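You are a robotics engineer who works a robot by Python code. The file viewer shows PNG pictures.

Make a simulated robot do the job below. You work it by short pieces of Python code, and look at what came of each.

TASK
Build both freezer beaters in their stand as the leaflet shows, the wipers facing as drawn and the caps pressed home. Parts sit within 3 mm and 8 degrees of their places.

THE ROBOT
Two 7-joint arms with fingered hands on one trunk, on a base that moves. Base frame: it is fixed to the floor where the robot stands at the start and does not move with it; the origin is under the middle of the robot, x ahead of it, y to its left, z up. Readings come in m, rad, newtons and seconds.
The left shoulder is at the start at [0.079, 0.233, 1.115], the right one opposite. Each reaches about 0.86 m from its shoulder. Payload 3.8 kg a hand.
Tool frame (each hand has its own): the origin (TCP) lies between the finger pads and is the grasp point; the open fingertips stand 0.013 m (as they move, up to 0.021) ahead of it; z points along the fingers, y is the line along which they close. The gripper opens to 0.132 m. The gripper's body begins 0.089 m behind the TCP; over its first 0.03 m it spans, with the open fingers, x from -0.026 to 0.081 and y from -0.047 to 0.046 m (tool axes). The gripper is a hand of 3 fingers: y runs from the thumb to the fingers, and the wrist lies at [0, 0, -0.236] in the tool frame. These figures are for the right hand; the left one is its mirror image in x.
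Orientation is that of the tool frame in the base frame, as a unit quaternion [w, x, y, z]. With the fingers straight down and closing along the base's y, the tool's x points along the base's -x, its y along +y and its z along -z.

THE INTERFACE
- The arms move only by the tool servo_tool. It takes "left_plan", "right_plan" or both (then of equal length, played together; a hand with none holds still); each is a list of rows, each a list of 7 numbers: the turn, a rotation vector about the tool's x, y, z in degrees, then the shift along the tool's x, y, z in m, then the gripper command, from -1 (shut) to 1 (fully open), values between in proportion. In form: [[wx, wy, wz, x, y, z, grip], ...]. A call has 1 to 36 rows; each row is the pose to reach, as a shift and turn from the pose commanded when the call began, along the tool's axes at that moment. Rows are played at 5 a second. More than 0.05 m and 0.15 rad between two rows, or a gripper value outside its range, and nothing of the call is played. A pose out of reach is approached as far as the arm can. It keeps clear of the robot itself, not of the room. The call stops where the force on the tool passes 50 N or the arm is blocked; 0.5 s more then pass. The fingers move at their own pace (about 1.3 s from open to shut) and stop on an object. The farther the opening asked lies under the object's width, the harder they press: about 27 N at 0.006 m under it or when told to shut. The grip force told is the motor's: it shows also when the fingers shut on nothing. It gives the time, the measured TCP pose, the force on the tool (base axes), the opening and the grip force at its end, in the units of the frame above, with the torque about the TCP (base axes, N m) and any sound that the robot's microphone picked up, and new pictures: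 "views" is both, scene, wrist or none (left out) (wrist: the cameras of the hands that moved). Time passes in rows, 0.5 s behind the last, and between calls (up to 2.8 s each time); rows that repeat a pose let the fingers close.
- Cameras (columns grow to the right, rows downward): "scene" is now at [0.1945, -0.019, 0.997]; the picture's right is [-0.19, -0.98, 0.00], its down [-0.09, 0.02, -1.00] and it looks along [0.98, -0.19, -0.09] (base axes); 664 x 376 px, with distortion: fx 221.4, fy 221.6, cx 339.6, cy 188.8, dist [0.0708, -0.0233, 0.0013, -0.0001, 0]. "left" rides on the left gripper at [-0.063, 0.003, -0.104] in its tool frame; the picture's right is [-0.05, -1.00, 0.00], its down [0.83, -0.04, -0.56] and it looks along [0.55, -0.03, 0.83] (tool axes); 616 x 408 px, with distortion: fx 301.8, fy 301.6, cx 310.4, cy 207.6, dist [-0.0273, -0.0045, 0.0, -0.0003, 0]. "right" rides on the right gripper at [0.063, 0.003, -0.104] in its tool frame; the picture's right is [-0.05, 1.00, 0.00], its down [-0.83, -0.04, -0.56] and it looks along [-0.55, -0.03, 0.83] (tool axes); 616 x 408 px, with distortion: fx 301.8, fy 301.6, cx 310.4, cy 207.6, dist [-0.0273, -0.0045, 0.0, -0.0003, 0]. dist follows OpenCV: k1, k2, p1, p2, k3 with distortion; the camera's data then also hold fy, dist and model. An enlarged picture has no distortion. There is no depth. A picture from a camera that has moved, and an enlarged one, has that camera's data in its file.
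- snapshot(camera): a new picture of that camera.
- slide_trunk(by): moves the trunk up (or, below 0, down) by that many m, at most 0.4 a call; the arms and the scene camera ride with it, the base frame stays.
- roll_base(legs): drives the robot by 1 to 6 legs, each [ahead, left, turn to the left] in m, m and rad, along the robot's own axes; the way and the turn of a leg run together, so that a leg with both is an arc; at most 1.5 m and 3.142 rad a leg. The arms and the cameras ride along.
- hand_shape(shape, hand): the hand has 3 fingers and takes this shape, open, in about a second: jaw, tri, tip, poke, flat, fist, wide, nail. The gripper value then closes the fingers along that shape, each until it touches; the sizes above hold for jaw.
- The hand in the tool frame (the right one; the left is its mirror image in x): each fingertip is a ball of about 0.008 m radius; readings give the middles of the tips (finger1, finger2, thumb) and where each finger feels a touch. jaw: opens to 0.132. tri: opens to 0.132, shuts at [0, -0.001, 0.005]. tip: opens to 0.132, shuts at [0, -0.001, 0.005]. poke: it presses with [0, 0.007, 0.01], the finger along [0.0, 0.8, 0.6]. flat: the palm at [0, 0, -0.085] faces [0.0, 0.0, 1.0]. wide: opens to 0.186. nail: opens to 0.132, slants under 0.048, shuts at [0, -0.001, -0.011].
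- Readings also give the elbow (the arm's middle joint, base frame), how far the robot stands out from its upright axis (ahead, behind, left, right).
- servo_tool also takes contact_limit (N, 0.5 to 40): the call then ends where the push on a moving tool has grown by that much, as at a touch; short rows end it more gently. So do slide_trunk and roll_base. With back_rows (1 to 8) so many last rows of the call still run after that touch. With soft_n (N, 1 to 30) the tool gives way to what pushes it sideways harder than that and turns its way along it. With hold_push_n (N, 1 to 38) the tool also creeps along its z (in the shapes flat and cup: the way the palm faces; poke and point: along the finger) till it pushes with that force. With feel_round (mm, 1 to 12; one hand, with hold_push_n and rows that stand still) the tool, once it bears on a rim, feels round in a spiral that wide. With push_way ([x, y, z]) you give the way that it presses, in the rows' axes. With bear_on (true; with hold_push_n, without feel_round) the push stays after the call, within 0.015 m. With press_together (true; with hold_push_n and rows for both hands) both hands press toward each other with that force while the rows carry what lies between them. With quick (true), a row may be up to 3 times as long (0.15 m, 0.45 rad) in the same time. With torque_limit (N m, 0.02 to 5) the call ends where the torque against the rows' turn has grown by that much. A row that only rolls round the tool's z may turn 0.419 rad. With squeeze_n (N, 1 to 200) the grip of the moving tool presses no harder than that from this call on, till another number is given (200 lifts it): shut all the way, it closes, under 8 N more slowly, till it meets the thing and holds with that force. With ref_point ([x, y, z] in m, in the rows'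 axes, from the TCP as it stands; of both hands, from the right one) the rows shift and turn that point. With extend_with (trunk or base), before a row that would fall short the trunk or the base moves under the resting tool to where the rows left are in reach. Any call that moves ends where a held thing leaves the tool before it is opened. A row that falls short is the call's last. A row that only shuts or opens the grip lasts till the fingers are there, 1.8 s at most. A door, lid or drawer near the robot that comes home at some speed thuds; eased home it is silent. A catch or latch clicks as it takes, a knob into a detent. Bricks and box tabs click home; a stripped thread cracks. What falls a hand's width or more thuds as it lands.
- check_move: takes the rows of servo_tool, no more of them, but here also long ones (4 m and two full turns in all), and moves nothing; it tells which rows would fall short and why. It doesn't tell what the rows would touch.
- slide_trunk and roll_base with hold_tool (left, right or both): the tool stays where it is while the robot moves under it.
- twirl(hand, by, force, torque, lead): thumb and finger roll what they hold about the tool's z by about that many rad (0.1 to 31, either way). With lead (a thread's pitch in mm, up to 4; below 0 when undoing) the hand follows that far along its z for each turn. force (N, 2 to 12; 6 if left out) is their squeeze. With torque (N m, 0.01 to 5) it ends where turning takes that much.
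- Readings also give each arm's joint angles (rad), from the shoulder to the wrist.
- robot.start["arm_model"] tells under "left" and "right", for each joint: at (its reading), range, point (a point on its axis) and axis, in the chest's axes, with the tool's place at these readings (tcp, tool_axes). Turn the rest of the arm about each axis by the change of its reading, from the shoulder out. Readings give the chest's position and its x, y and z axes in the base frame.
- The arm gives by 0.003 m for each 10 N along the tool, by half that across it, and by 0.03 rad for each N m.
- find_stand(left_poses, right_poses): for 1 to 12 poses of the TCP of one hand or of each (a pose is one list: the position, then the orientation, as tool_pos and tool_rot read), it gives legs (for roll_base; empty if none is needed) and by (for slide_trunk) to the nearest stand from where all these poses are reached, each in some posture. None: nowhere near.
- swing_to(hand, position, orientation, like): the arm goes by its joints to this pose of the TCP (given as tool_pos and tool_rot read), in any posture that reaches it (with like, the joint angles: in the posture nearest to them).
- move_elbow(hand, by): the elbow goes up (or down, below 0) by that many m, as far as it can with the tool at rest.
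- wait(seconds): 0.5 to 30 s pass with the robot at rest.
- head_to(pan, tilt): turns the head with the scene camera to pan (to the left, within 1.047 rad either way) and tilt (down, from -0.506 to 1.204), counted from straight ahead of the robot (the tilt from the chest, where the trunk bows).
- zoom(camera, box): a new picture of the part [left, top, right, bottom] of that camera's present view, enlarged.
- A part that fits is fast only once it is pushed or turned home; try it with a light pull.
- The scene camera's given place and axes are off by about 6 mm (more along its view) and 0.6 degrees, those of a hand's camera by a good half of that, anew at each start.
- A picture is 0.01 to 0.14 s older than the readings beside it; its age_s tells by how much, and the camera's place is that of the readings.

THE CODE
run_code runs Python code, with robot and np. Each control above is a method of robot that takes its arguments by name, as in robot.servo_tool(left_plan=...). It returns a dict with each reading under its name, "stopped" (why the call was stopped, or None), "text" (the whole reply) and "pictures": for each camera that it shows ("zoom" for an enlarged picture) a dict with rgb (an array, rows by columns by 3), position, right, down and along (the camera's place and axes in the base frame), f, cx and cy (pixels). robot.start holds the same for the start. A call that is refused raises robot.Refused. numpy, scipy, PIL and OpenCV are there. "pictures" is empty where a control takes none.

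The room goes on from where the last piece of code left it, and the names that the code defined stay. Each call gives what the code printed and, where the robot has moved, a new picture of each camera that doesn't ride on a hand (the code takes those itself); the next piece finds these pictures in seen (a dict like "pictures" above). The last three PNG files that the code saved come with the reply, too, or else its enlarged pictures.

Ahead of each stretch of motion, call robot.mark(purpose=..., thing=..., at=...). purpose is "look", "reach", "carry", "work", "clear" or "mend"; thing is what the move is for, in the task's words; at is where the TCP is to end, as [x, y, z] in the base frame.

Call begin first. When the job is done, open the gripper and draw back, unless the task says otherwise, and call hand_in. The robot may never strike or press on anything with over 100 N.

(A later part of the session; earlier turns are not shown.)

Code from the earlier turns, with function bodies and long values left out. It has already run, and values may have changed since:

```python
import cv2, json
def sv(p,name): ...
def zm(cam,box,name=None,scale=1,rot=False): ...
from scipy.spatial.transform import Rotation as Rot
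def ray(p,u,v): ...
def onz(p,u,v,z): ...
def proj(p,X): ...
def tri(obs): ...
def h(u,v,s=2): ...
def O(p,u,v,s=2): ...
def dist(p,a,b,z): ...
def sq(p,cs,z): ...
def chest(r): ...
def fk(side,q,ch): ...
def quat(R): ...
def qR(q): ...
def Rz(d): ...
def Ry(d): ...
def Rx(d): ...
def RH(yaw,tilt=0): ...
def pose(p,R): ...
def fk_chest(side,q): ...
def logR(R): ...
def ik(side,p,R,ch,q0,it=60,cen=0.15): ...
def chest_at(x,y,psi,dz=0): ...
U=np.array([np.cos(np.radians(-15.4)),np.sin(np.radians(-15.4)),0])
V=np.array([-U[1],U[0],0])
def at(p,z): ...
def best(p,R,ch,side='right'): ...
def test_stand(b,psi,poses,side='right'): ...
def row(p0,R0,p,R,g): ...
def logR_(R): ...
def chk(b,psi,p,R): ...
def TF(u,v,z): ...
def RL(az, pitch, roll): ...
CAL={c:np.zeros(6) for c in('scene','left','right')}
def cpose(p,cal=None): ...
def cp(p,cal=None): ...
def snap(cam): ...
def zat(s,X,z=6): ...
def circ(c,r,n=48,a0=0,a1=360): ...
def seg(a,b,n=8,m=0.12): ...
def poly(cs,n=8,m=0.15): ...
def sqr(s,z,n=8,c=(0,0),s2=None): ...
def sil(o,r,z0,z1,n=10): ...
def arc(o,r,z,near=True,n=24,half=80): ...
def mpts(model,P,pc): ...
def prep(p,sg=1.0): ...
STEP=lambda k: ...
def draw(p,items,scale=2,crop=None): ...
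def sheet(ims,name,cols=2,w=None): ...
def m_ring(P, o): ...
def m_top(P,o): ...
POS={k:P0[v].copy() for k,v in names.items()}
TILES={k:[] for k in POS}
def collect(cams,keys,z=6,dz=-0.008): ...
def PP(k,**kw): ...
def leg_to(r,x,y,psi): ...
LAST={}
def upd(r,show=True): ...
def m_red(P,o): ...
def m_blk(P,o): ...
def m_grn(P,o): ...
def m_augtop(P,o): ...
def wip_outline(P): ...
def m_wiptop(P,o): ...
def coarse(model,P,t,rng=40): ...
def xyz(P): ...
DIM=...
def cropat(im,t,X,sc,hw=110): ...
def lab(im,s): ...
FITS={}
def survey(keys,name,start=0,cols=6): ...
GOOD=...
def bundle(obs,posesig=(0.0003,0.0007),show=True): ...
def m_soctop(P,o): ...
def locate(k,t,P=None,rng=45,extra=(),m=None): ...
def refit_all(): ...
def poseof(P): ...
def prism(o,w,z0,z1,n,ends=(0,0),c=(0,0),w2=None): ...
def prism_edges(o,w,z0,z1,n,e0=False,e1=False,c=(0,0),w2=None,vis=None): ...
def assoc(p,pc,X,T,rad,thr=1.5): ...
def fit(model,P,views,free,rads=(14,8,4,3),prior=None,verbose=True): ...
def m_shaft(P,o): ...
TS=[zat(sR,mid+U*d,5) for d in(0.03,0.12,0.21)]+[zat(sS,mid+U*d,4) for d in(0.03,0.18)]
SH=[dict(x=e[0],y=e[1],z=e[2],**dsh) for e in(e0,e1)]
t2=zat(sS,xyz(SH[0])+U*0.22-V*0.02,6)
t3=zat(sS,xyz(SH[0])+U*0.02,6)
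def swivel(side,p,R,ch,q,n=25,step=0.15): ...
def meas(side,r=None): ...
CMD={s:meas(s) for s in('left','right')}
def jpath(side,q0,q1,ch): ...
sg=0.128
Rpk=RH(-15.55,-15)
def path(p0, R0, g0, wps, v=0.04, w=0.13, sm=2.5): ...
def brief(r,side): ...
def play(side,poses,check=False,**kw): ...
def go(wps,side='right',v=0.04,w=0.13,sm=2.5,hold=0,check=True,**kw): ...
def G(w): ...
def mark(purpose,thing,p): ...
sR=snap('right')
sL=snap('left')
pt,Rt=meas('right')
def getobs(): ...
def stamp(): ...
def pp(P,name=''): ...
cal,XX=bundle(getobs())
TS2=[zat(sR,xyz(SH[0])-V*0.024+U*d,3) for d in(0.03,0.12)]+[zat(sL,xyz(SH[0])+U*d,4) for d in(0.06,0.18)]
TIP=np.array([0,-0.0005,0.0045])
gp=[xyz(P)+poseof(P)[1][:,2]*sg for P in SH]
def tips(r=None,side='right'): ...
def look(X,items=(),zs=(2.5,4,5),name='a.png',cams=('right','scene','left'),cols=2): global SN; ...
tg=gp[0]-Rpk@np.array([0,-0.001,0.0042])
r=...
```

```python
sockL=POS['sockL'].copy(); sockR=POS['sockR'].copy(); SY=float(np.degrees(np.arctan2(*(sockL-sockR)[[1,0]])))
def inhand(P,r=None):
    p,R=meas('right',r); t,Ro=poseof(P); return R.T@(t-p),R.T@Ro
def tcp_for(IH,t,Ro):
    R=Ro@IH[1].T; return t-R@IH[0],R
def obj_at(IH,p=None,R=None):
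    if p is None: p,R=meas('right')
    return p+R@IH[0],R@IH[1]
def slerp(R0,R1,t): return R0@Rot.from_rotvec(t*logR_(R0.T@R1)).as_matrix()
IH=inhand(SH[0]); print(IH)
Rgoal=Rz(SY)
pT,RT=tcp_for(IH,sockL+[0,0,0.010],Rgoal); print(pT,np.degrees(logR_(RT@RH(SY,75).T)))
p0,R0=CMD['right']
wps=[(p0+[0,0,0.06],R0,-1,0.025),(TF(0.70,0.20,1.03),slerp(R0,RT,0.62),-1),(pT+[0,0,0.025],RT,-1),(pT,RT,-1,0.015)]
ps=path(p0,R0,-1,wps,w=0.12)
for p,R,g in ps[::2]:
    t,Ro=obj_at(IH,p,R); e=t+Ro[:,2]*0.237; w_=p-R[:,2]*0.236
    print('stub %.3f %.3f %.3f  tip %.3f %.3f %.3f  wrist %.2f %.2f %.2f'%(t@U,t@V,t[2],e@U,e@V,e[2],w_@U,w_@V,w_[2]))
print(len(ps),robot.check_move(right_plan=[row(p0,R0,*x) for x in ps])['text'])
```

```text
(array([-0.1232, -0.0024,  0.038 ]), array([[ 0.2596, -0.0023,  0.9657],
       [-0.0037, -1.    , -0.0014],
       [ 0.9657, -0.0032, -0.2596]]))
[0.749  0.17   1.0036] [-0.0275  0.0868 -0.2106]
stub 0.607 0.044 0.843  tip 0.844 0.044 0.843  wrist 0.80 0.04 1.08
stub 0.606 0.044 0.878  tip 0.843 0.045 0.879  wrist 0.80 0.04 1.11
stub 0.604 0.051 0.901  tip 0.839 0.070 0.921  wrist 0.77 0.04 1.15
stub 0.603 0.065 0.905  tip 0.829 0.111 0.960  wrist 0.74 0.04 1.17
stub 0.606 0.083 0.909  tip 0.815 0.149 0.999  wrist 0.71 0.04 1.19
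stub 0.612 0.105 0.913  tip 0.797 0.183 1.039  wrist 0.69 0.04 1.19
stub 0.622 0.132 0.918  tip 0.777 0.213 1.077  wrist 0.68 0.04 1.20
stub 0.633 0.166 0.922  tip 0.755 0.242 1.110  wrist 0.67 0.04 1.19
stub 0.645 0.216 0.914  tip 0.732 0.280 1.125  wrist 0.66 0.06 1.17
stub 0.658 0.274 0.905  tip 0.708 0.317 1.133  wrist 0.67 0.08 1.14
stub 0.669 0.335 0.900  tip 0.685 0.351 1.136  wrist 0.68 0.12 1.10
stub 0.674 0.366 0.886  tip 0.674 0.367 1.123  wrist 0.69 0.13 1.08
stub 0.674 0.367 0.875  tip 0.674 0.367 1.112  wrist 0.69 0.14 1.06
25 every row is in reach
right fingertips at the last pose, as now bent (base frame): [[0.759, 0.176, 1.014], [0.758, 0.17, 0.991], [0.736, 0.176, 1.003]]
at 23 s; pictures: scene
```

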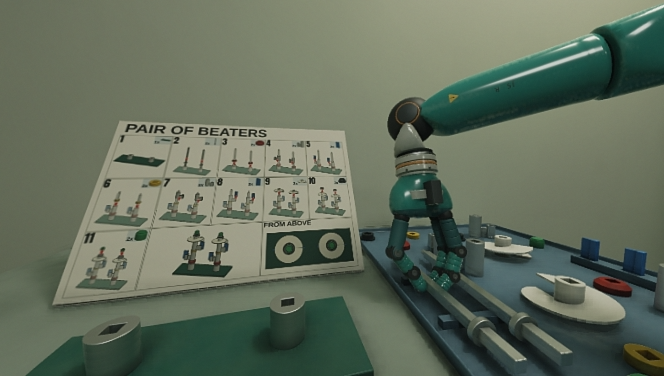

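```python
mark('carry','first shaft',pT-[0,0,0.045])
r=play('right',ps)
print(r['right_fingertips'])
DSH=dict(w=0.0114,z1=0.0348,z2=0.0408,rc=0.0133,z3=0.2237,rp=0.004,z4=0.2365)
def asP(t,R,**d): return dict(x=t[0],y=t[1],z=t[2],rx=0.,ry=0.,yaw=0.,R0=R,**d)
Ps=asP(*obj_at(IH),**DSH)
PsL=PP('sockL',yaw=SY,**DIM['soc'][1])
T=look(sockL+[0,0,0.018],[(m_shaft,Ps),(m_soctop,PsL)],zs=(3,3,5))
sheet([SN['right']['rgb'],SN['left']['rgb']],'b.png')
```

```text
r t=28.1 tcp [0.7496 0.1703 1.0032] err(mm) [ 0.6  0.3 -0.4] rot(deg) [ 0.17 -0.06  0.07] F [-0.1, 1.2, -2.6] T [0.02, -0.02, -0.02] w=0.0089 gf=27.0 elbow(u,v,z) 0.62 -0.15 1.02 q [1.48, 0.89, -0.99, 2.03, -1.31, 0.46, -2.04]
   | right_touch: [[0.0111, 0.0026, 0.0052], [-0.0118, 0.0044, 0.0042], [0.0007, -0.008, 0.0035]] | right joints allow a turn about the tool's z of: [6.283, -1.047]
[[0.0118, 0.0089, 0.0043], [-0.0122, 0.0091, 0.0051], [0.0, -0.0135, 0.0033]]
at 28 s; pictures: scene, a.png, b.png
```

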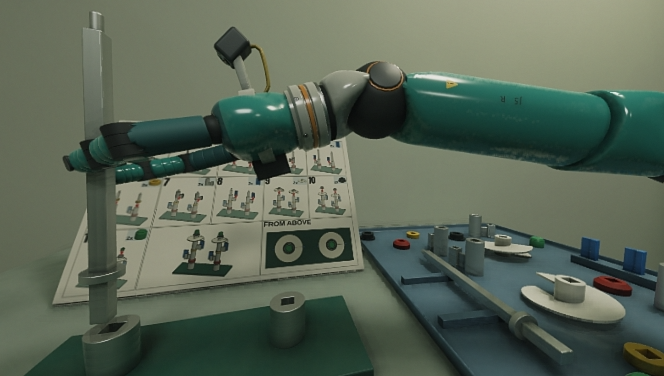

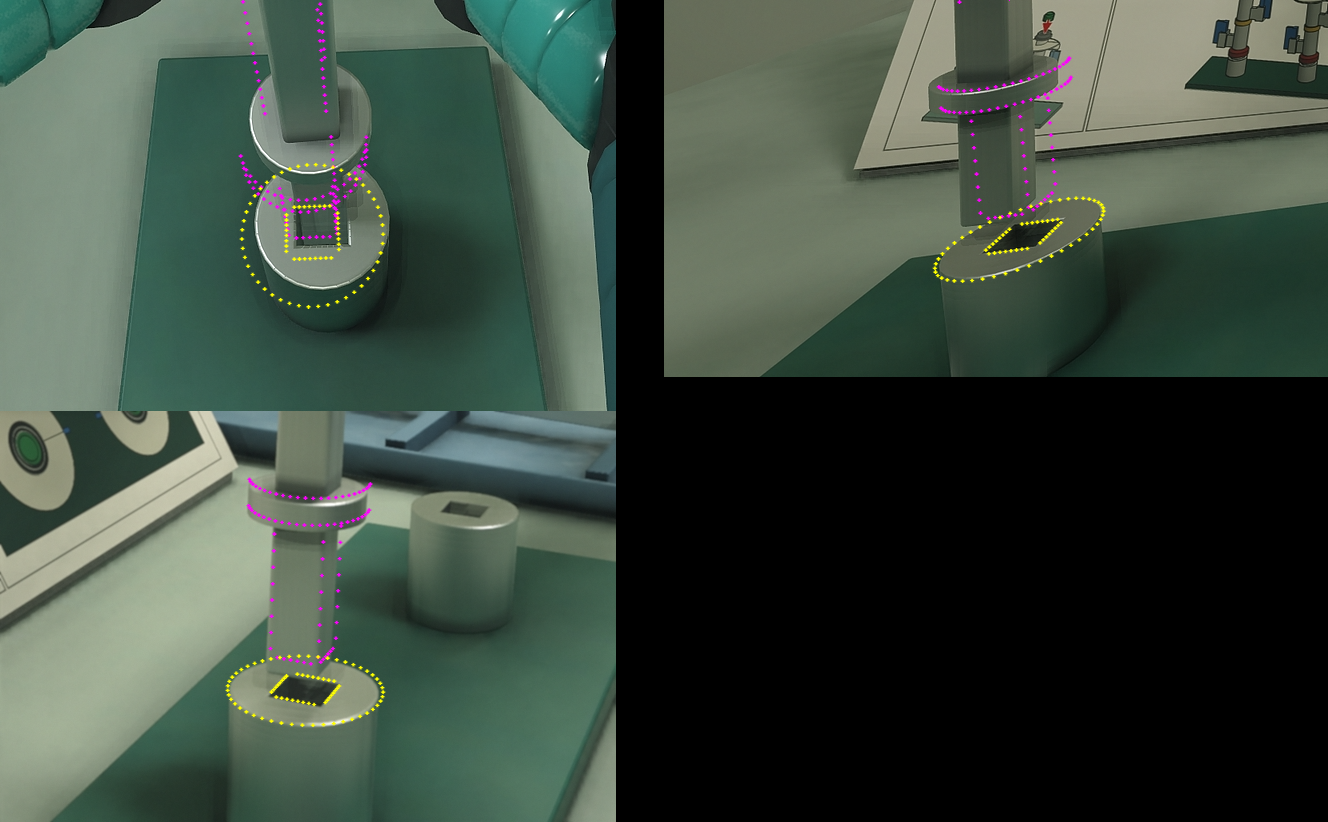

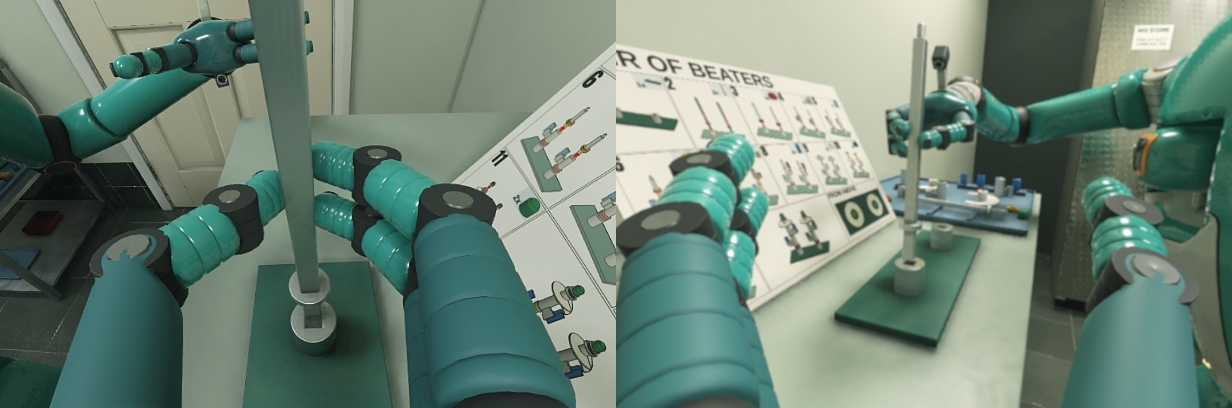

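```python
def cp(p,cal=None):
    o,R=cpose(p,cal)
    if '_dR' in p: R=p['_dR']@R
    q=dict(p); q.update(position=o,right=R[:,0],down=R[:,1],along=R[:,2]); return q
def anchor(tiles,t,model,P,rng=30,free=('x','y'),rads=(6,4,3)):
    # turn the camera of these tiles so that the known thing P is seen where it is
    for x in tiles+[t]: x.pop('_dR',None)
    Q=fit(model,coarse(model,P,t,rng),[t],list(free),rads=rads,verbose=False); o=cp(t)['position']
    a=xyz(Q)-o;b=xyz(P)-o;d=np.linalg.norm(b);a/=np.linalg.norm(a);b/=d
    for x in tiles+[t]: x['_dR']=cv2.Rodrigues(np.cross(a,b))[0]
    print('anchor',t['cam'],((b-a)*d*1000).round(2),'med %.2f in %.2f'%(Q['_med'],Q['_in']))
    return Q
def m_socside(P,o): return [arc(o,P['r'],0,half=110,n=40)]+sil(o,P['r'],-P['h'],0,14)+[arc(o,P['r'],-P['h'])]
def m_stub(P,o): return prism_edges(o,P['w'],0,P['z1']-0.008,10,e0=True)+[arc(o,P['rc'],P['z1'],half=85),arc(o,P['rc'],P['z2'],half=85)]
def shaft_views(Ps,cams=('scene','left')):
    t,R=poseof(Ps); out={}
    for c in cams: out[c]=[zat(SN[c],t+R[:,2]*s,z) for s,z in(((0.012,4),(0.085,3),(0.2,3)) if c=='scene' else ((0.012,6),(0.085,4),(0.2,4)))]
    return out
VW=shaft_views(Ps)
Tr=zat(SN['right'],sockL+[0,0,0.01],4)
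for c in VW: anchor(VW[c],zat(SN[c],sockL-[0,0,0.012],4 if c=='scene' else 6),m_socside,PsL)
Qr=anchor([Tr],Tr,m_socside,PsL,rng=40)
Pq=coarse(m_stub,Ps,VW['scene'][0],35); Pq=coarse(m_stub,Pq,VW['left'][0],25)
Pq=fit(m_stub,Pq,[VW['scene'][0],VW['left'][0]],['x','y','z','rx','ry','yaw'],rads=(10,6,4))
Pq=fit(m_shaft,Pq,VW['scene']+VW['left'],['x','y','z','rx','ry','yaw'],rads=(16,10,6,4,3))
print((xyz(Pq)-sockL)*1000, poseof(Pq)[1])
sheet([draw(t,[(m_shaft,Pq),(m_socside,PsL)],1) for t in VW['scene']+VW['left']+[Tr]],'a.png',3,1900)
```

```text
anchor scene [ 0.17 -0.75 -0.2 ] med 0.25 in 0.77
anchor left [0.53 0.02 0.1 ] med 0.28 in 0.86
anchor right [-2.52 -3.22 -1.35] med 0.87 in 0.54
 x=0.7489 y=0.1795 z=0.8734 rx=0.35 ry=-2.34 yaw=3.68 w=0.0114 z1=0.0348 z2=0.0408 rc=0.0133 z3=0.2237 rp=0.0040 z4=0.2365 _med=0.77 _n=174.00 _in=0.58
 x=0.7491 y=0.1797 z=0.8732 rx=0.20 ry=-2.96 yaw=4.05 w=0.0114 z1=0.0348 z2=0.0408 rc=0.0133 z3=0.2237 rp=0.0040 z4=0.2365 _med=0.52 _n=546.00 _in=0.67
[1.6592 4.5561 8.4921] [[ 0.1424 -0.9898 -0.0086]
 [ 0.9883  0.1427 -0.0542]
 [ 0.0549 -0.0007  0.9985]]
at 28 s; pictures: a.png
```

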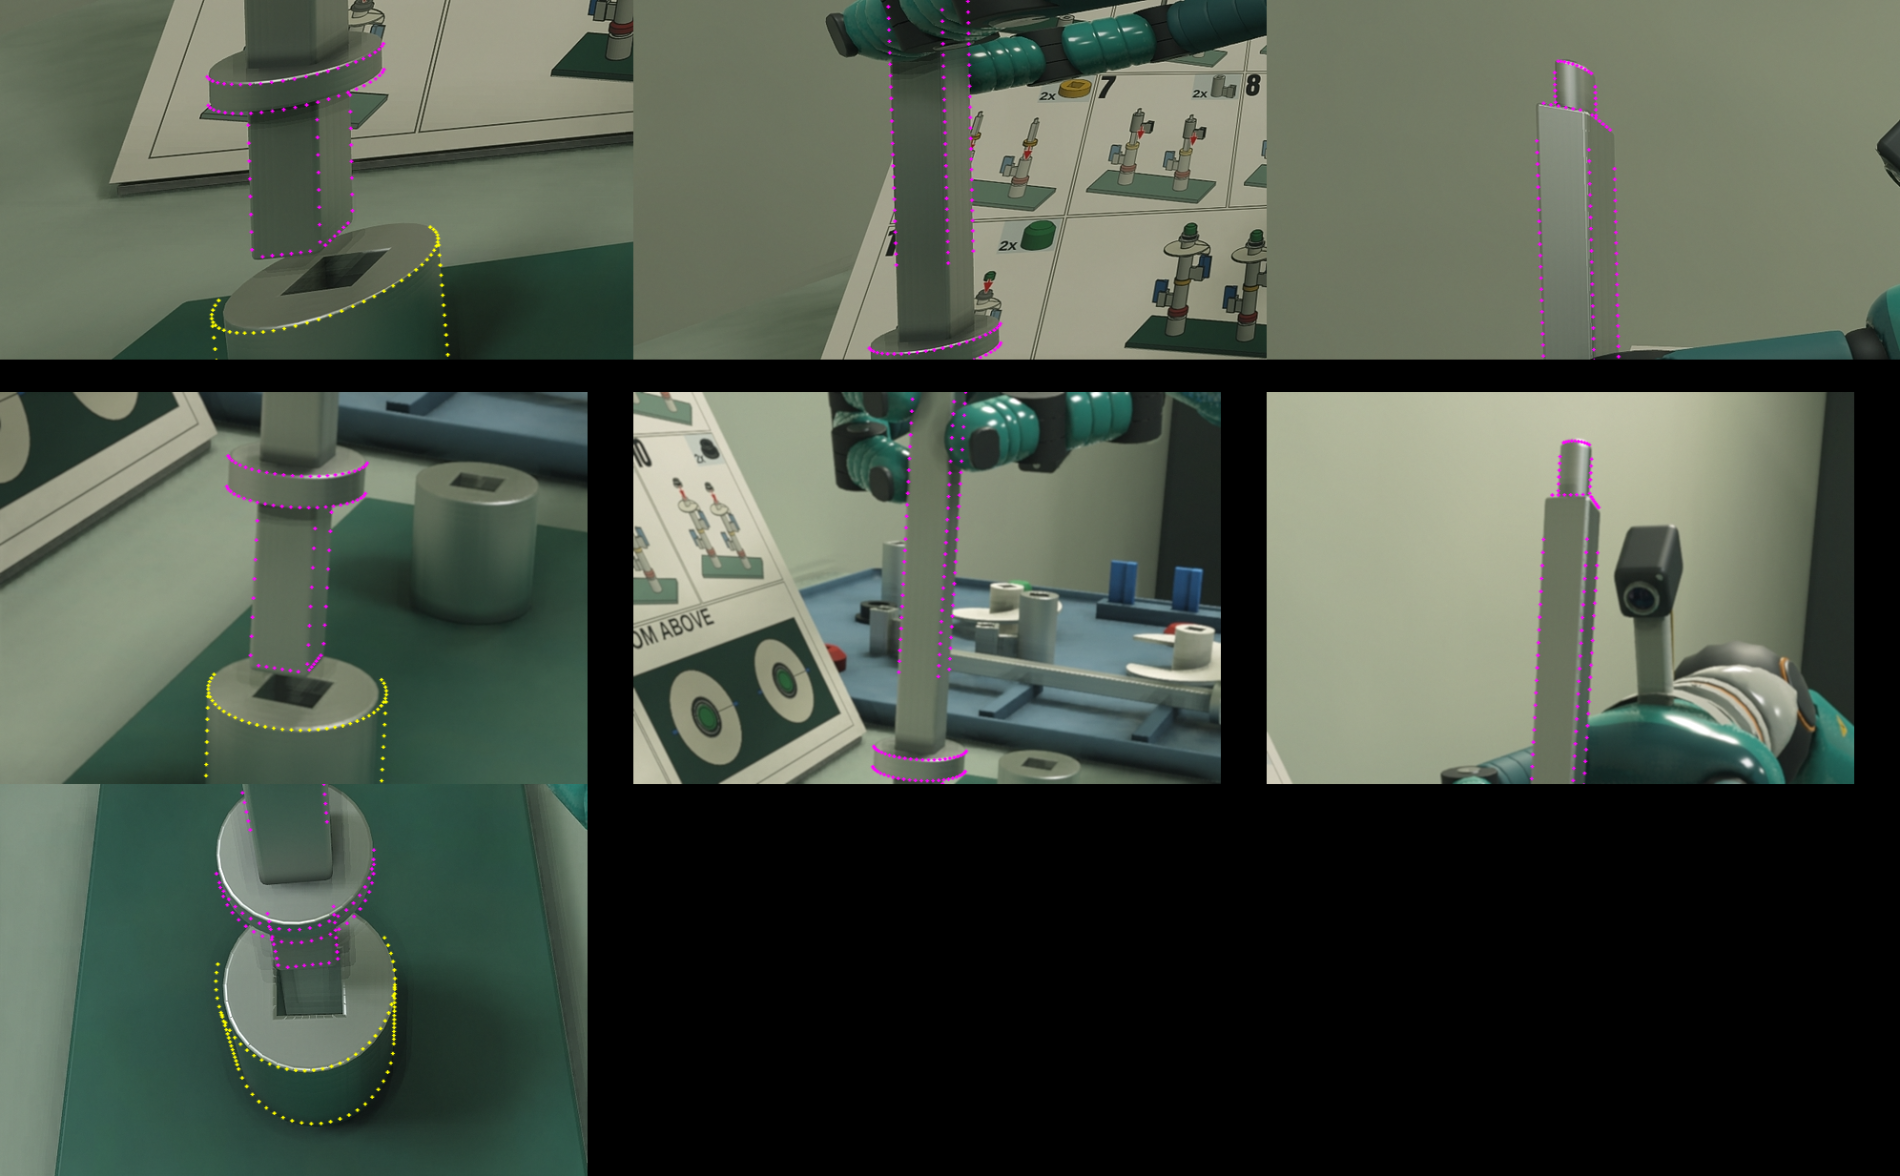

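```python
ts=[TILES['sockL'][3],TILES['sockL'][5],TILES['sockL'][4]]
Q=fit(m_ring,dict(PsL,r=0.017),ts,['x','y','z','yaw','r','h','s'],rads=(4,3))
ts=[TILES['sockR'][i] for i in(3,4,5,6)]
Q=fit(m_ring,PP('sockR',yaw=SY,r=0.017,h=0.036,s=0.013),ts,['x','y','z','yaw','r','h','s'],rads=(4,3))
DIM['soc'][1].update(r=0.017,h=0.0355); PsL=PP('sockL',yaw=SY,**DIM['soc'][1])
camR=cp(SN['right'])['position']; print(camR, SN['right']['position'])
pt,Rt=meas('right')
t1=zat(SN['left'],camR,6); t2=zat(SN['scene'],camR,5); t3=zat(SN['left'],pt,6); t4=zat(SN['scene'],pt,3)
sheet([draw(t,[(None,np.vstack([camR,tips()])),(None,SN['right']['position'])],1) for t in(t1,t2,t3,t4)],'a.png')
```

```text
Traceback (most recent call last):
  File "code39", line 3, in <module>
    Q=fit(m_ring,dict(PsL,r=0.017),ts,['x','y','z','yaw','r','h','s'],rads=(4,3))
  File "code25", line 36, in fit
    s=least_squares(res,np.zeros(len(free)),loss='cauchy',f_scale=max(rad/5,0.6),max_nfev=30)
  File "code25", line 33, in res
    r=[(((proj(pc,np.vstack([e[0] for e in m(Q,o)])@R.T+t)-u)*n).sum(1))[ok] for (v,m),pc,(u,n,ok),o in zip(views,pcs,A,os_)]
          ~~~~~~~~~~~~~~~~~~~~~~~~~~~~~~~~~~~~~~~~~~~~~~~~^~
ValueError: operands could not be broadcast together with shapes (128,2) (126,2)
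at 28 s; pictures: none, as the robot has not moved
```

```python
def m_ring(P,o):
    r,H=P['r'],P['h']; E=sil(o,r,-H,0,6)
    if o[2]>0: E+=[circ((0,0,0),r)]+sqr(P['s'],0)+[arc(o,r,-H)]
    elif o[2]<-0.011: E+=[circ((0,0,-H),r)]+sqr(P['s'],-H)+[arc(o,r,0)]
    else: E+=[arc(o,r,0),arc(o,r,-H)]
    return E
DIM['soc']=(m_ring,DIM['soc'][1]); DIM['yel']=(m_ring,DIM['yel'][1])
ts=[TILES['sockL'][3],TILES['sockL'][5],TILES['sockL'][4]]
Q=fit(m_ring,dict(PsL,r=0.017),ts,['x','y','z','yaw','r','h','s'],rads=(4,3))
ts=[TILES['sockR'][i] for i in(3,4,5,6)]
Q=fit(m_ring,PP('sockR',yaw=SY,r=0.017,h=0.036,s=0.013),ts,['x','y','z','yaw','r','h','s'],rads=(4,3))
DIM['soc'][1].update(r=0.017,h=0.0355); PsL=PP('sockL',yaw=SY,**DIM['soc'][1])
camR=cp(SN['right'])['position']; print(camR, SN['right']['position'])
pt,Rt=meas('right')
t1=zat(SN['left'],camR,6); t2=zat(SN['scene'],camR,5); t3=zat(SN['left'],pt,6); t4=zat(SN['scene'],pt,3)
sheet([draw(t,[(None,np.vstack([camR,tips()])),(None,SN['right']['position'])],1) for t in(t1,t2,t3,t4)],'a.png')
```

```text
x=0.7474 y=0.1754 z=0.8646 yaw=77.54 r=0.0168 h=0.0352 s=0.0127 _med=0.51 _n=256.00 _in=0.62
 x=0.7175 y=0.0387 z=0.8645 yaw=77.19 r=0.0169 h=0.0352 s=0.0127 _med=0.46 _n=408.00 _in=0.69
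[0.7397 0.0904 1.089 ] [0.7363 0.089  1.0916]
at 28 s; pictures: a.png
```

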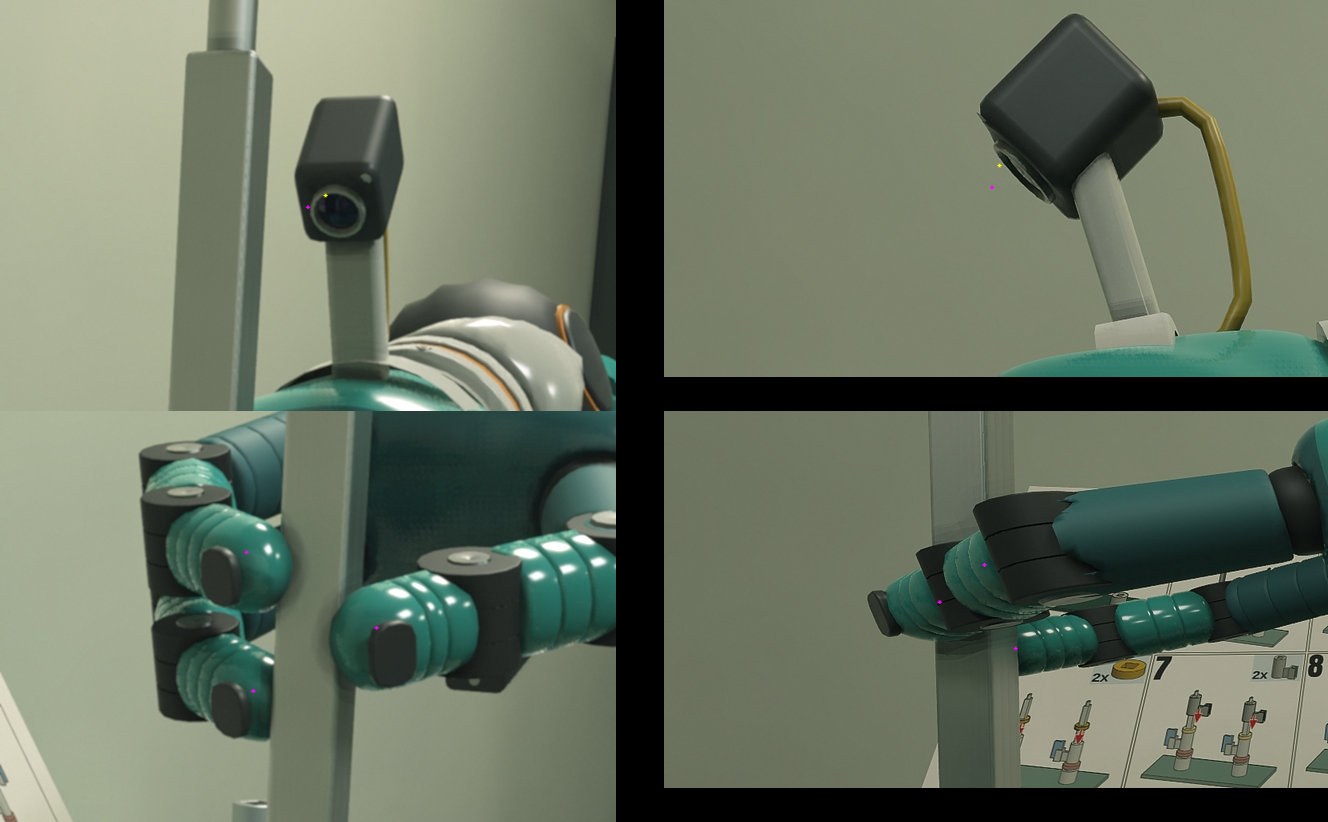

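```python
DIM['soc'][1].update(r=0.0169,h=0.0352,s=0.0127); sockL=np.array([0.7474,0.1754,0.8646]); sockR=np.array([0.7175,0.0387,0.8646]); POS['sockL']=sockL.copy();POS['sockR']=sockR.copy()
SY=77.6
PsL=PP('sockL',yaw=SY,**DIM['soc'][1]); PsR=PP('sockR',yaw=SY,**DIM['soc'][1])
def m_socr(P,o): return [arc(o,P['r'],0,half=110,n=40)]+sil(o,P['r'],-P['h'],0,8)+[arc(o,P['r'],-P['h'])]
def m_shaftR(P,o): # from the holding hand's own camera
    return prism_edges(o,P['w'],0,0.012,6,e0=True)+[arc(o,P['rc'],P['z2'],half=120,n=40)]+prism_edges(o,P['w'],P['z2']+0.003,0.11,30)
def measure_shaft(Ps,PS,fresh=True,name='a.png',sw=None):
    global SN,VW
    s_=xyz(PS)
    if fresh: SN={c:snap(c) for c in('right','scene','left')}
    VW=shaft_views(Ps); t,R=poseof(Ps)
    VW['right']=[zat(SN['right'],s_+[0,0,0.012],4)]
    for c in('scene','left'): anchor(VW[c],zat(SN[c],s_-[0,0,0.012],4 if c=='scene' else 6),m_socside,PS)
    anchor(VW['right'],VW['right'][0],m_socr,PS,rng=45)
    Pq=coarse(m_stub,Ps,VW['scene'][0],sw or 35); Pq=coarse(m_stub,Pq,VW['left'][0],sw or 25)
    Pq=fit(m_stub,Pq,[VW['scene'][0],VW['left'][0]],['x','y','z','rx','ry','yaw'],rads=(10,6,4),verbose=False)
    Pq=fit(m_shaft,Pq,VW['scene']+VW['left'],['x','y','z','rx','ry','yaw'],rads=(16,10,6,4,3),verbose=False); rep(Pq,s_)
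    Pq=fit(m_shaft,Pq,VW['scene']+VW['left']+[(VW['right'][0],m_shaftR)],['x','y','z','rx','ry','yaw'],rads=(6,4,3),verbose=False); rep(Pq,s_)
    sheet([draw(t,[(m_shaft,Pq),(m_socside,PS)],1) for t in [VW['scene'][0],VW['scene'][2],VW['left'][0]]]+[draw(VW['right'][0],[(m_shaftR,Pq),(m_socr,PS)],1)],name,2)
    return Pq
AL=np.array([np.cos(np.radians(SY)),np.sin(np.radians(SY)),0]); AW=np.array([AL[1],-AL[0],0])  # left along the stand, away from the robot
def rep(P,ref,tag=''):
    t,R=poseof(P); d=(t-ref)*1000; z=R[:,2]
    print(tag,'offset away %.2f left %.2f up %.2f mm | lean away %.2f left %.2f deg | yaw-SY %.2f | med %.2f in %.2f'%(d@AW,d@AL,d[2],np.degrees(z@AW),np.degrees(z@AL),(np.degrees(np.arctan2(R[1,0],R[0,0]))-SY+180)%360-180,P.get('_med',0),P.get('_in',0)))
Pq=measure_shaft(Pq,PsL,fresh=False,sw=12)
```

```text
anchor scene [-0.13  0.2  -0.11] med 0.38 in 0.74
anchor left [-0.2  -0.05  0.05] med 0.53 in 0.80
anchor right [-3.09 -2.06 -0.92] med 0.29 in 0.91
 offset away -0.25 left 5.15 up 8.87 mm | lean away 0.27 left -3.21 deg | yaw-SY 4.44 | med 0.48 in 0.70
 offset away -0.11 left 5.21 up 8.86 mm | lean away 0.23 left -3.23 deg | yaw-SY 4.96 | med 0.53 in 0.69
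at 28 s; pictures: a.png
```

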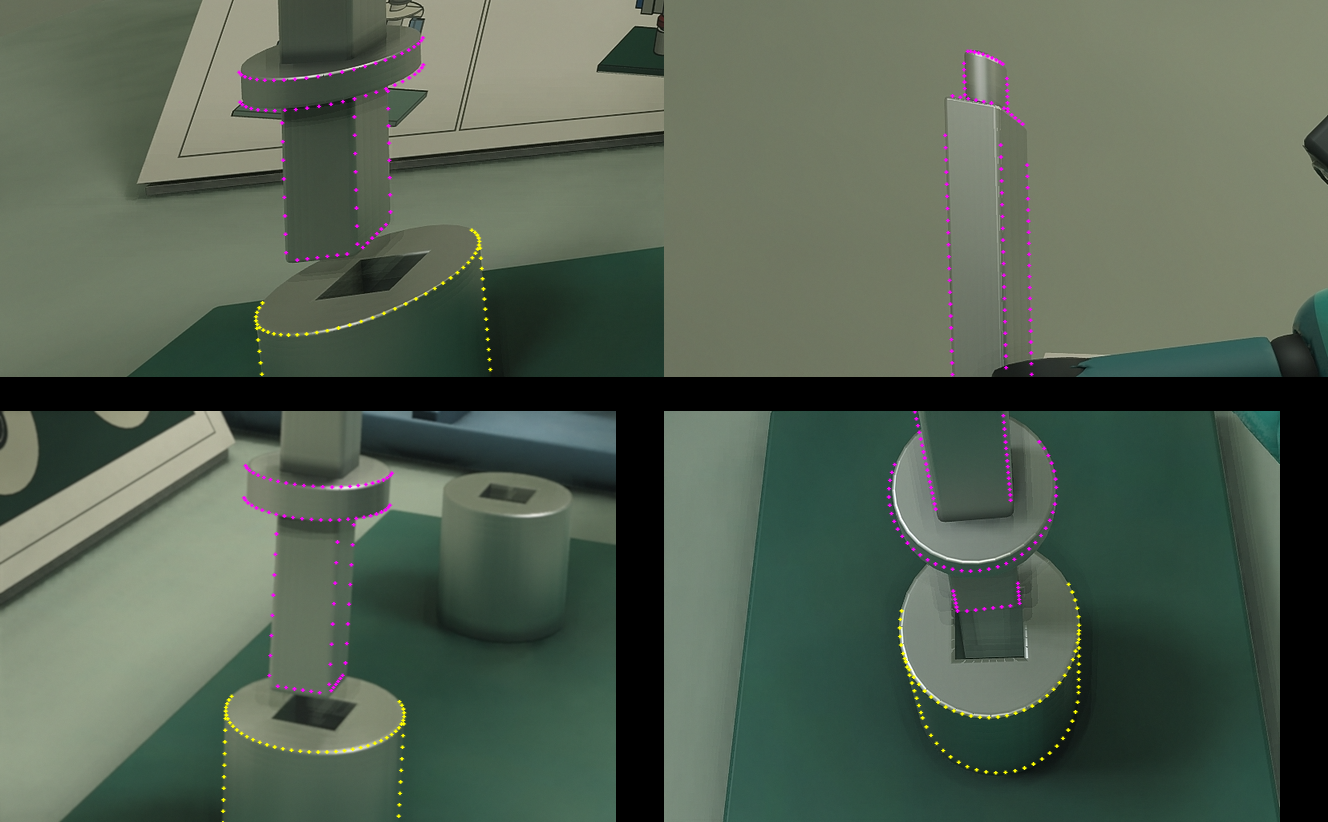

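```python
def corr(P,t_goal,R_goal,base=None):
    t,R=poseof(P); dR=R_goal@R.T; pm,Rm=meas('right'); pc,Rc=base or CMD['right']
    p_new=t_goal+dR@(pm-t)
    return pc+(p_new-pm),dR@Rc
Pq['yaw']-=0.6
IH=inhand(Pq)
p1,R1=corr(Pq,sockL+[0,0,0.003],Rz(SY))
r=go([(p1,R1,-1)],v=0.004,w=0.03,sm=1,hold=1)
Ps=asP(*obj_at(IH),**DSH); rep(Ps,sockL,'by readings')
Pq=measure_shaft(Ps,PsL,sw=15)
```

```text
r t=29.4 tcp [0.7494 0.1718 0.9972] err(mm) [ 0.6 -0.2 -0.9] rot(deg) [ 0.02 -0.15 -0.18] F [0.0, -0.4, -2.4] T [-0.02, 0.03, 0.01] w=0.0089 gf=26.8 elbow(u,v,z) 0.62 -0.15 1.06 q [1.6, 0.95, -1.13, 2.11, -1.61, 0.37, -1.66]
   | right_touch: [[0.0118, 0.0026, 0.0048], [-0.0122, 0.0042, 0.0045], [0.0005, -0.008, 0.0035]] | right joints allow a turn about the tool's z of: [4.712, -1.222]
by readings offset away 0.33 left -0.77 up 2.49 mm | lean away -0.11 left 0.13 deg | yaw-SY -0.25 | med 0.00 in 0.00
anchor scene [-0.14  0.12 -0.17] med 0.45 in 0.80
anchor left [-0.15 -0.03  0.01] med 0.40 in 0.83
anchor right [-1.74 -1.06 -0.5 ] med 0.62 in 0.72
 offset away -0.10 left -0.79 up 1.99 mm | lean away 0.06 left -0.23 deg | yaw-SY 0.87 | med 0.49 in 0.67
 offset away 0.00 left -0.76 up 1.97 mm | lean away 0.03 left -0.24 deg | yaw-SY 0.91 | med 0.59 in 0.63
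at 29 s; pictures: scene, a.png
```

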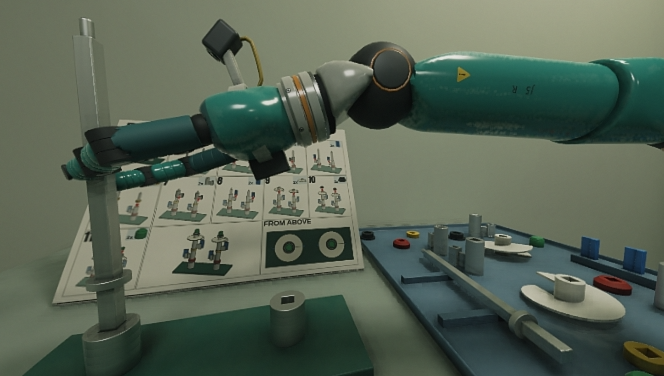

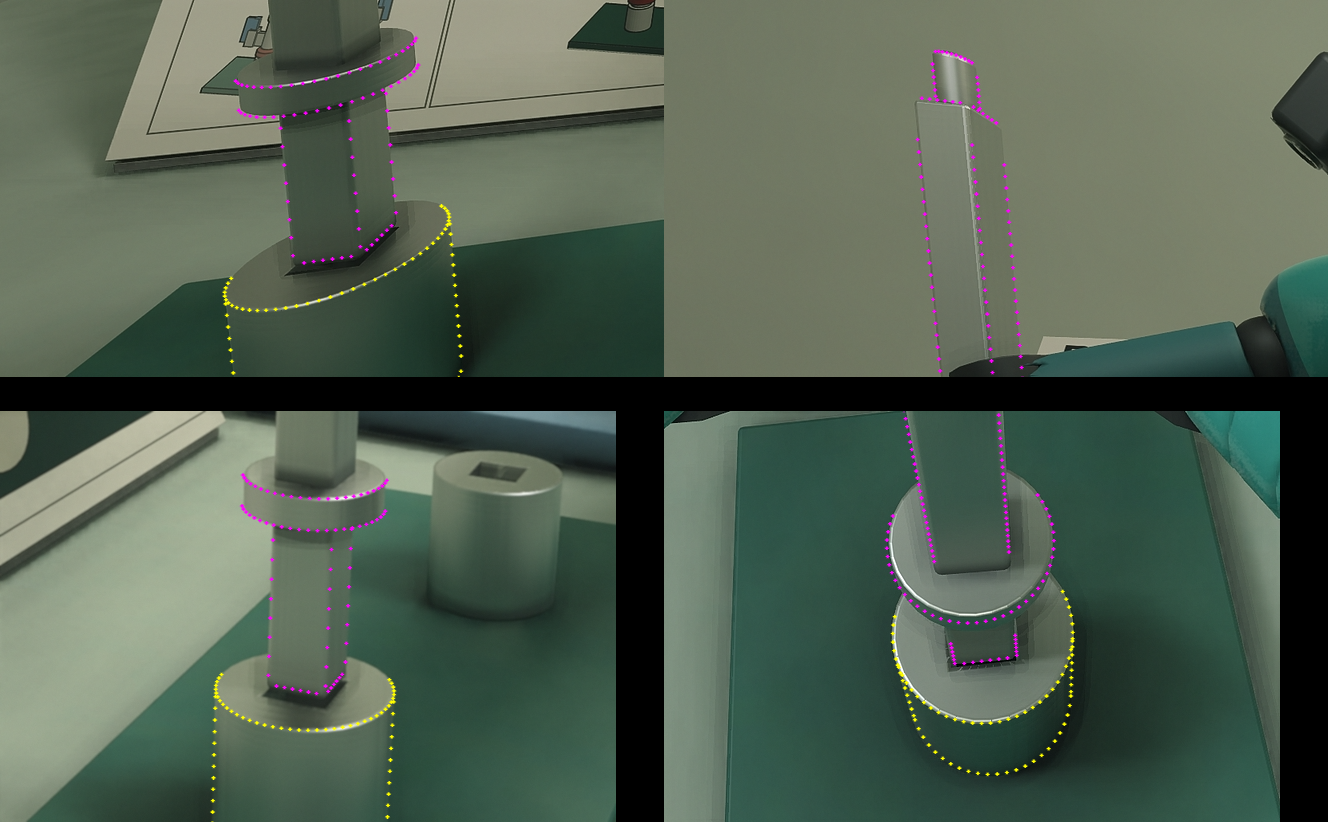

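```python
IH=inhand(Pq)
p1,R1=corr(Pq,sockL+[0,0,0.0012],Rz(SY+0.3))
r=go([(p1,R1,-1,0.001),(p1-[0,0,0.006],R1,-1,0.002),(p1-[0,0,0.037],R1,-1,0.005)],sm=0.5,contact_limit=6)
Ps=asP(*obj_at(IH),**DSH); rep(Ps,sockL,'by readings')
T=look(sockL+[0,0,0.005],[(m_shaft,Ps)],zs=(4,4,6))
```

```text
r t=32.3 tcp [0.7484 0.1744 0.9623] err(mm) [-0.6  1.1  2. ] rot(deg) [-0.1  -0.04  0.16] F [1.3, 0.1, 2.1] T [0.0, -0.05, 0.01] w=0.0089 gf=26.9 elbow(u,v,z) 0.62 -0.15 1.04 q [1.54, 0.92, -1.17, 2.09, -1.71, 0.34, -1.66]
   | right_touch: [[0.0111, 0.0031, 0.0049], [-0.0118, 0.0037, 0.0048], [0.0, -0.0077, 0.0031]] | right joints allow a turn about the tool's z of: [4.887, -2.618]
by readings offset away -1.64 left 0.71 up -32.94 mm | lean away 0.08 left 0.14 deg | yaw-SY 0.64 | med 0.00 in 0.00
at 32 s; pictures: scene, a.png
```

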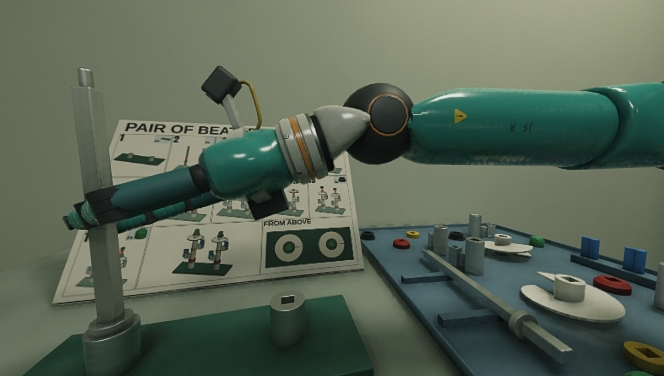

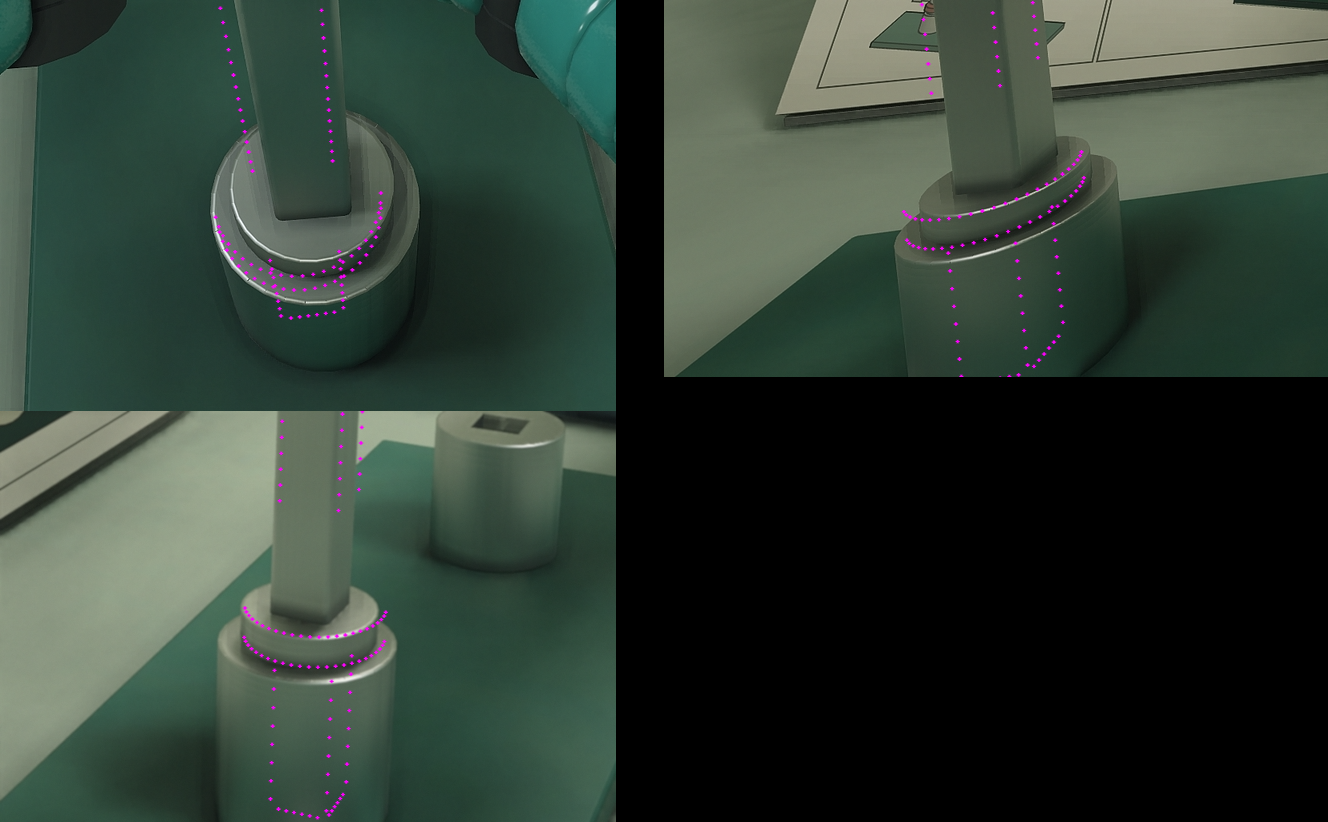

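```python
def m_shaftup(P,o):
    E=prism_edges(o,P['w'],P['z2']+0.003,P['z3'],50,e1=True)
    E+=[arc(o,P['rc'],P['z1'],half=85),arc(o,P['rc'],P['z2'],half=85)]+sil(o,P['rp'],P['z3']+0.002,P['z4']-0.002,6)+[arc(o,P['rp'],P['z4'],o[2]<P['z4'],10,60)]
    return E
def measure_up(PS,P=None,name='a.png',fresh=True):
    global SN
    s_=xyz(PS)
    if fresh: SN={c:snap(c) for c in('scene','left')}
    P=P or asP(s_-[0,0,0.034],Rz(SY),**DSH); VW={}
    for c in('scene','left'):
        VW[c]=[zat(SN[c],s_+[0,0,z],zz) for z,zz in((0.0,5),(0.07,3),(0.18,4))]
        anchor(VW[c],zat(SN[c],s_-[0,0,0.012],4 if c=='scene' else 6),m_socside,PS,rng=15)
    Q=fit(m_shaftup,P,VW['scene']+VW['left'],['x','y','z','rx','ry','yaw'],rads=(16,10,6,4,3),verbose=False); rep(Q,s_)
    sheet([draw(t,[(m_shaftup,Q)],1) for t in [VW['scene'][0],VW['scene'][2],VW['left'][0],VW['left'][2]]],name,2)
    return Q
Q=measure_up(PsL,fresh=False)
```

```text
anchor scene [-0.25  0.21 -0.31] med 0.38 in 0.87
anchor left [-0.07 -0.02  0.01] med 0.35 in 0.79
 offset away 0.14 left -0.25 up -33.60 mm | lean away -0.37 left 0.28 deg | yaw-SY -0.09 | med 0.46 in 0.75
at 32 s; pictures: a.png
```

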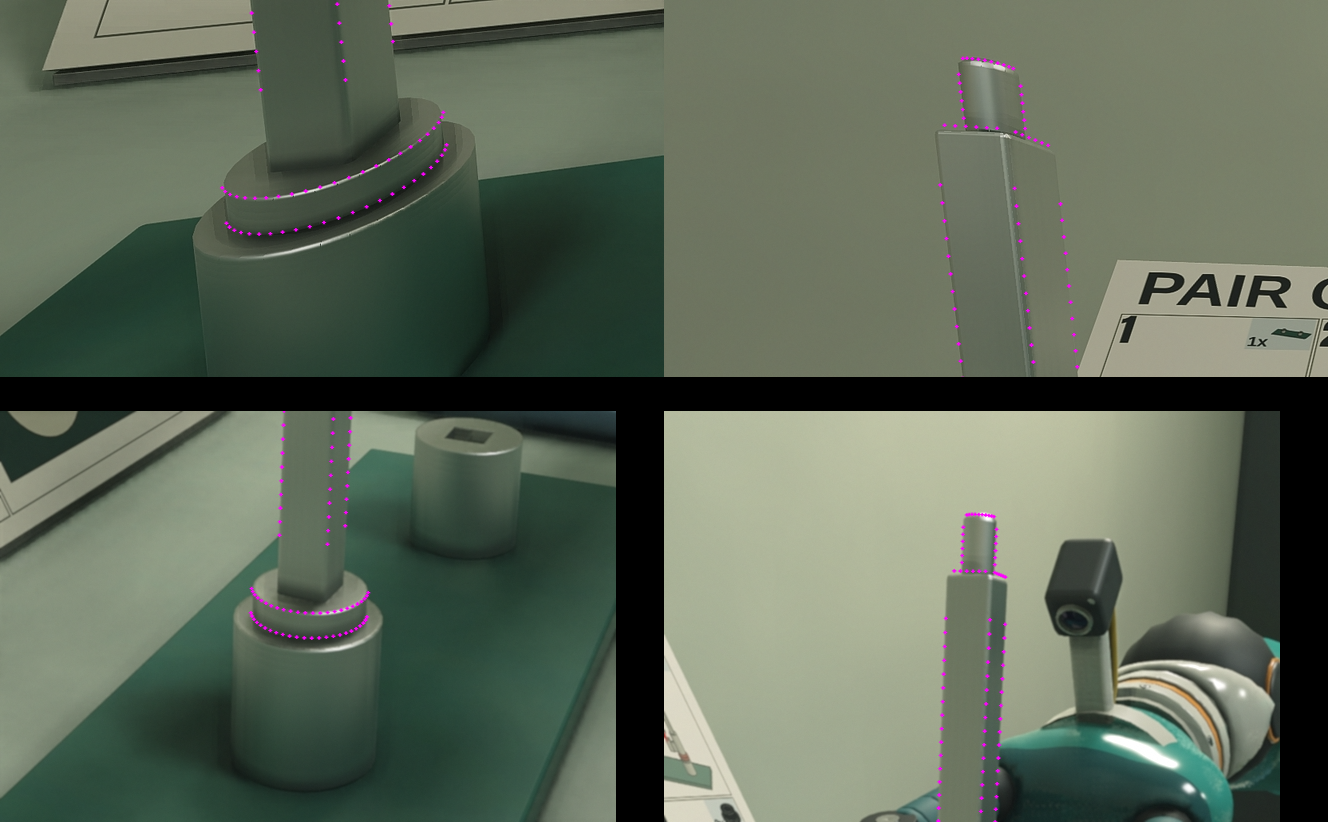

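```python
p0,R0=CMD['right']
sg=0.112
g1=xyz(SH[1])+poseof(SH[1])[1][:,2]*sg
tg=g1-Rpk@np.array([0,-0.001,0.0042])
mark('clear','first shaft',p0-0.06*AL)
ps=[(p0,R0,G(0.03))]
ps2=path(p0,R0,G(0.03),[(p0-0.055*AL+[0,0,0.012],R0,G(0.03),0.025),(TF(0.705,0.13,0.985),slerp(R0,Rpk,0.55),G(0.03)),(tg+[0,0,0.065],Rpk,G(0.025)),(tg+[0,0,0.025],Rpk,G(0.025),0.02)])
r=play('right',ps)
mark('reach','second shaft',tg)
r=play('right',ps2,check=True)
T=look(g1+[0,0,0.015],[(None,tips()),(m_shaft,SH[1])],zs=(2,4,5),name='b.png')
Q=measure_up(PsL,fresh=False)
```

```text
r t=33.9 tcp [0.7485 0.1743 0.9622] err(mm) [-0.5  1.   1.9] rot(deg) [-0.09  0.05  0.03] F [0.4, 1.2, 0.6] T [0.02, 0.06, 0.03] w=0.0305 gf=0.0 elbow(u,v,z) 0.62 -0.15 1.04 q [1.54, 0.92, -1.16, 2.09, -1.71, 0.34, -1.65]
   | left_mean force: [0.3, -0.04, -0.25] | right_mean force: [0.07, 0.04, 0.27] | right joints allow a turn about the tool's z of: [4.887, -2.618]
r t=38.9 tcp [ 0.6927 -0.1989  0.8685] err(mm) [ 0.9 -1.3  1. ] rot(deg) [0.05 0.08 0.01] F [-0.4, -0.1, -1.1] T [0.04, 0.03, -0.02] w=0.0257 gf=0.1 elbow(u,v,z) 0.58 -0.22 1.14 q [1.86, 1.29, -1.46, 1.78, -1.25, 1.55, -0.69]
   | right joints allow a turn about the tool's z of: [4.014, -2.269]
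anchor scene [-0.27  0.17 -0.41] med 0.23 in 0.85
anchor left [-0.22 -0.03 -0.01] med 0.39 in 0.74
 offset away -0.01 left -0.24 up -33.68 mm | lean away 0.01 left -0.02 deg | yaw-SY 0.21 | med 0.41 in 0.74
at 39 s; pictures: scene, b.png, a.png
```

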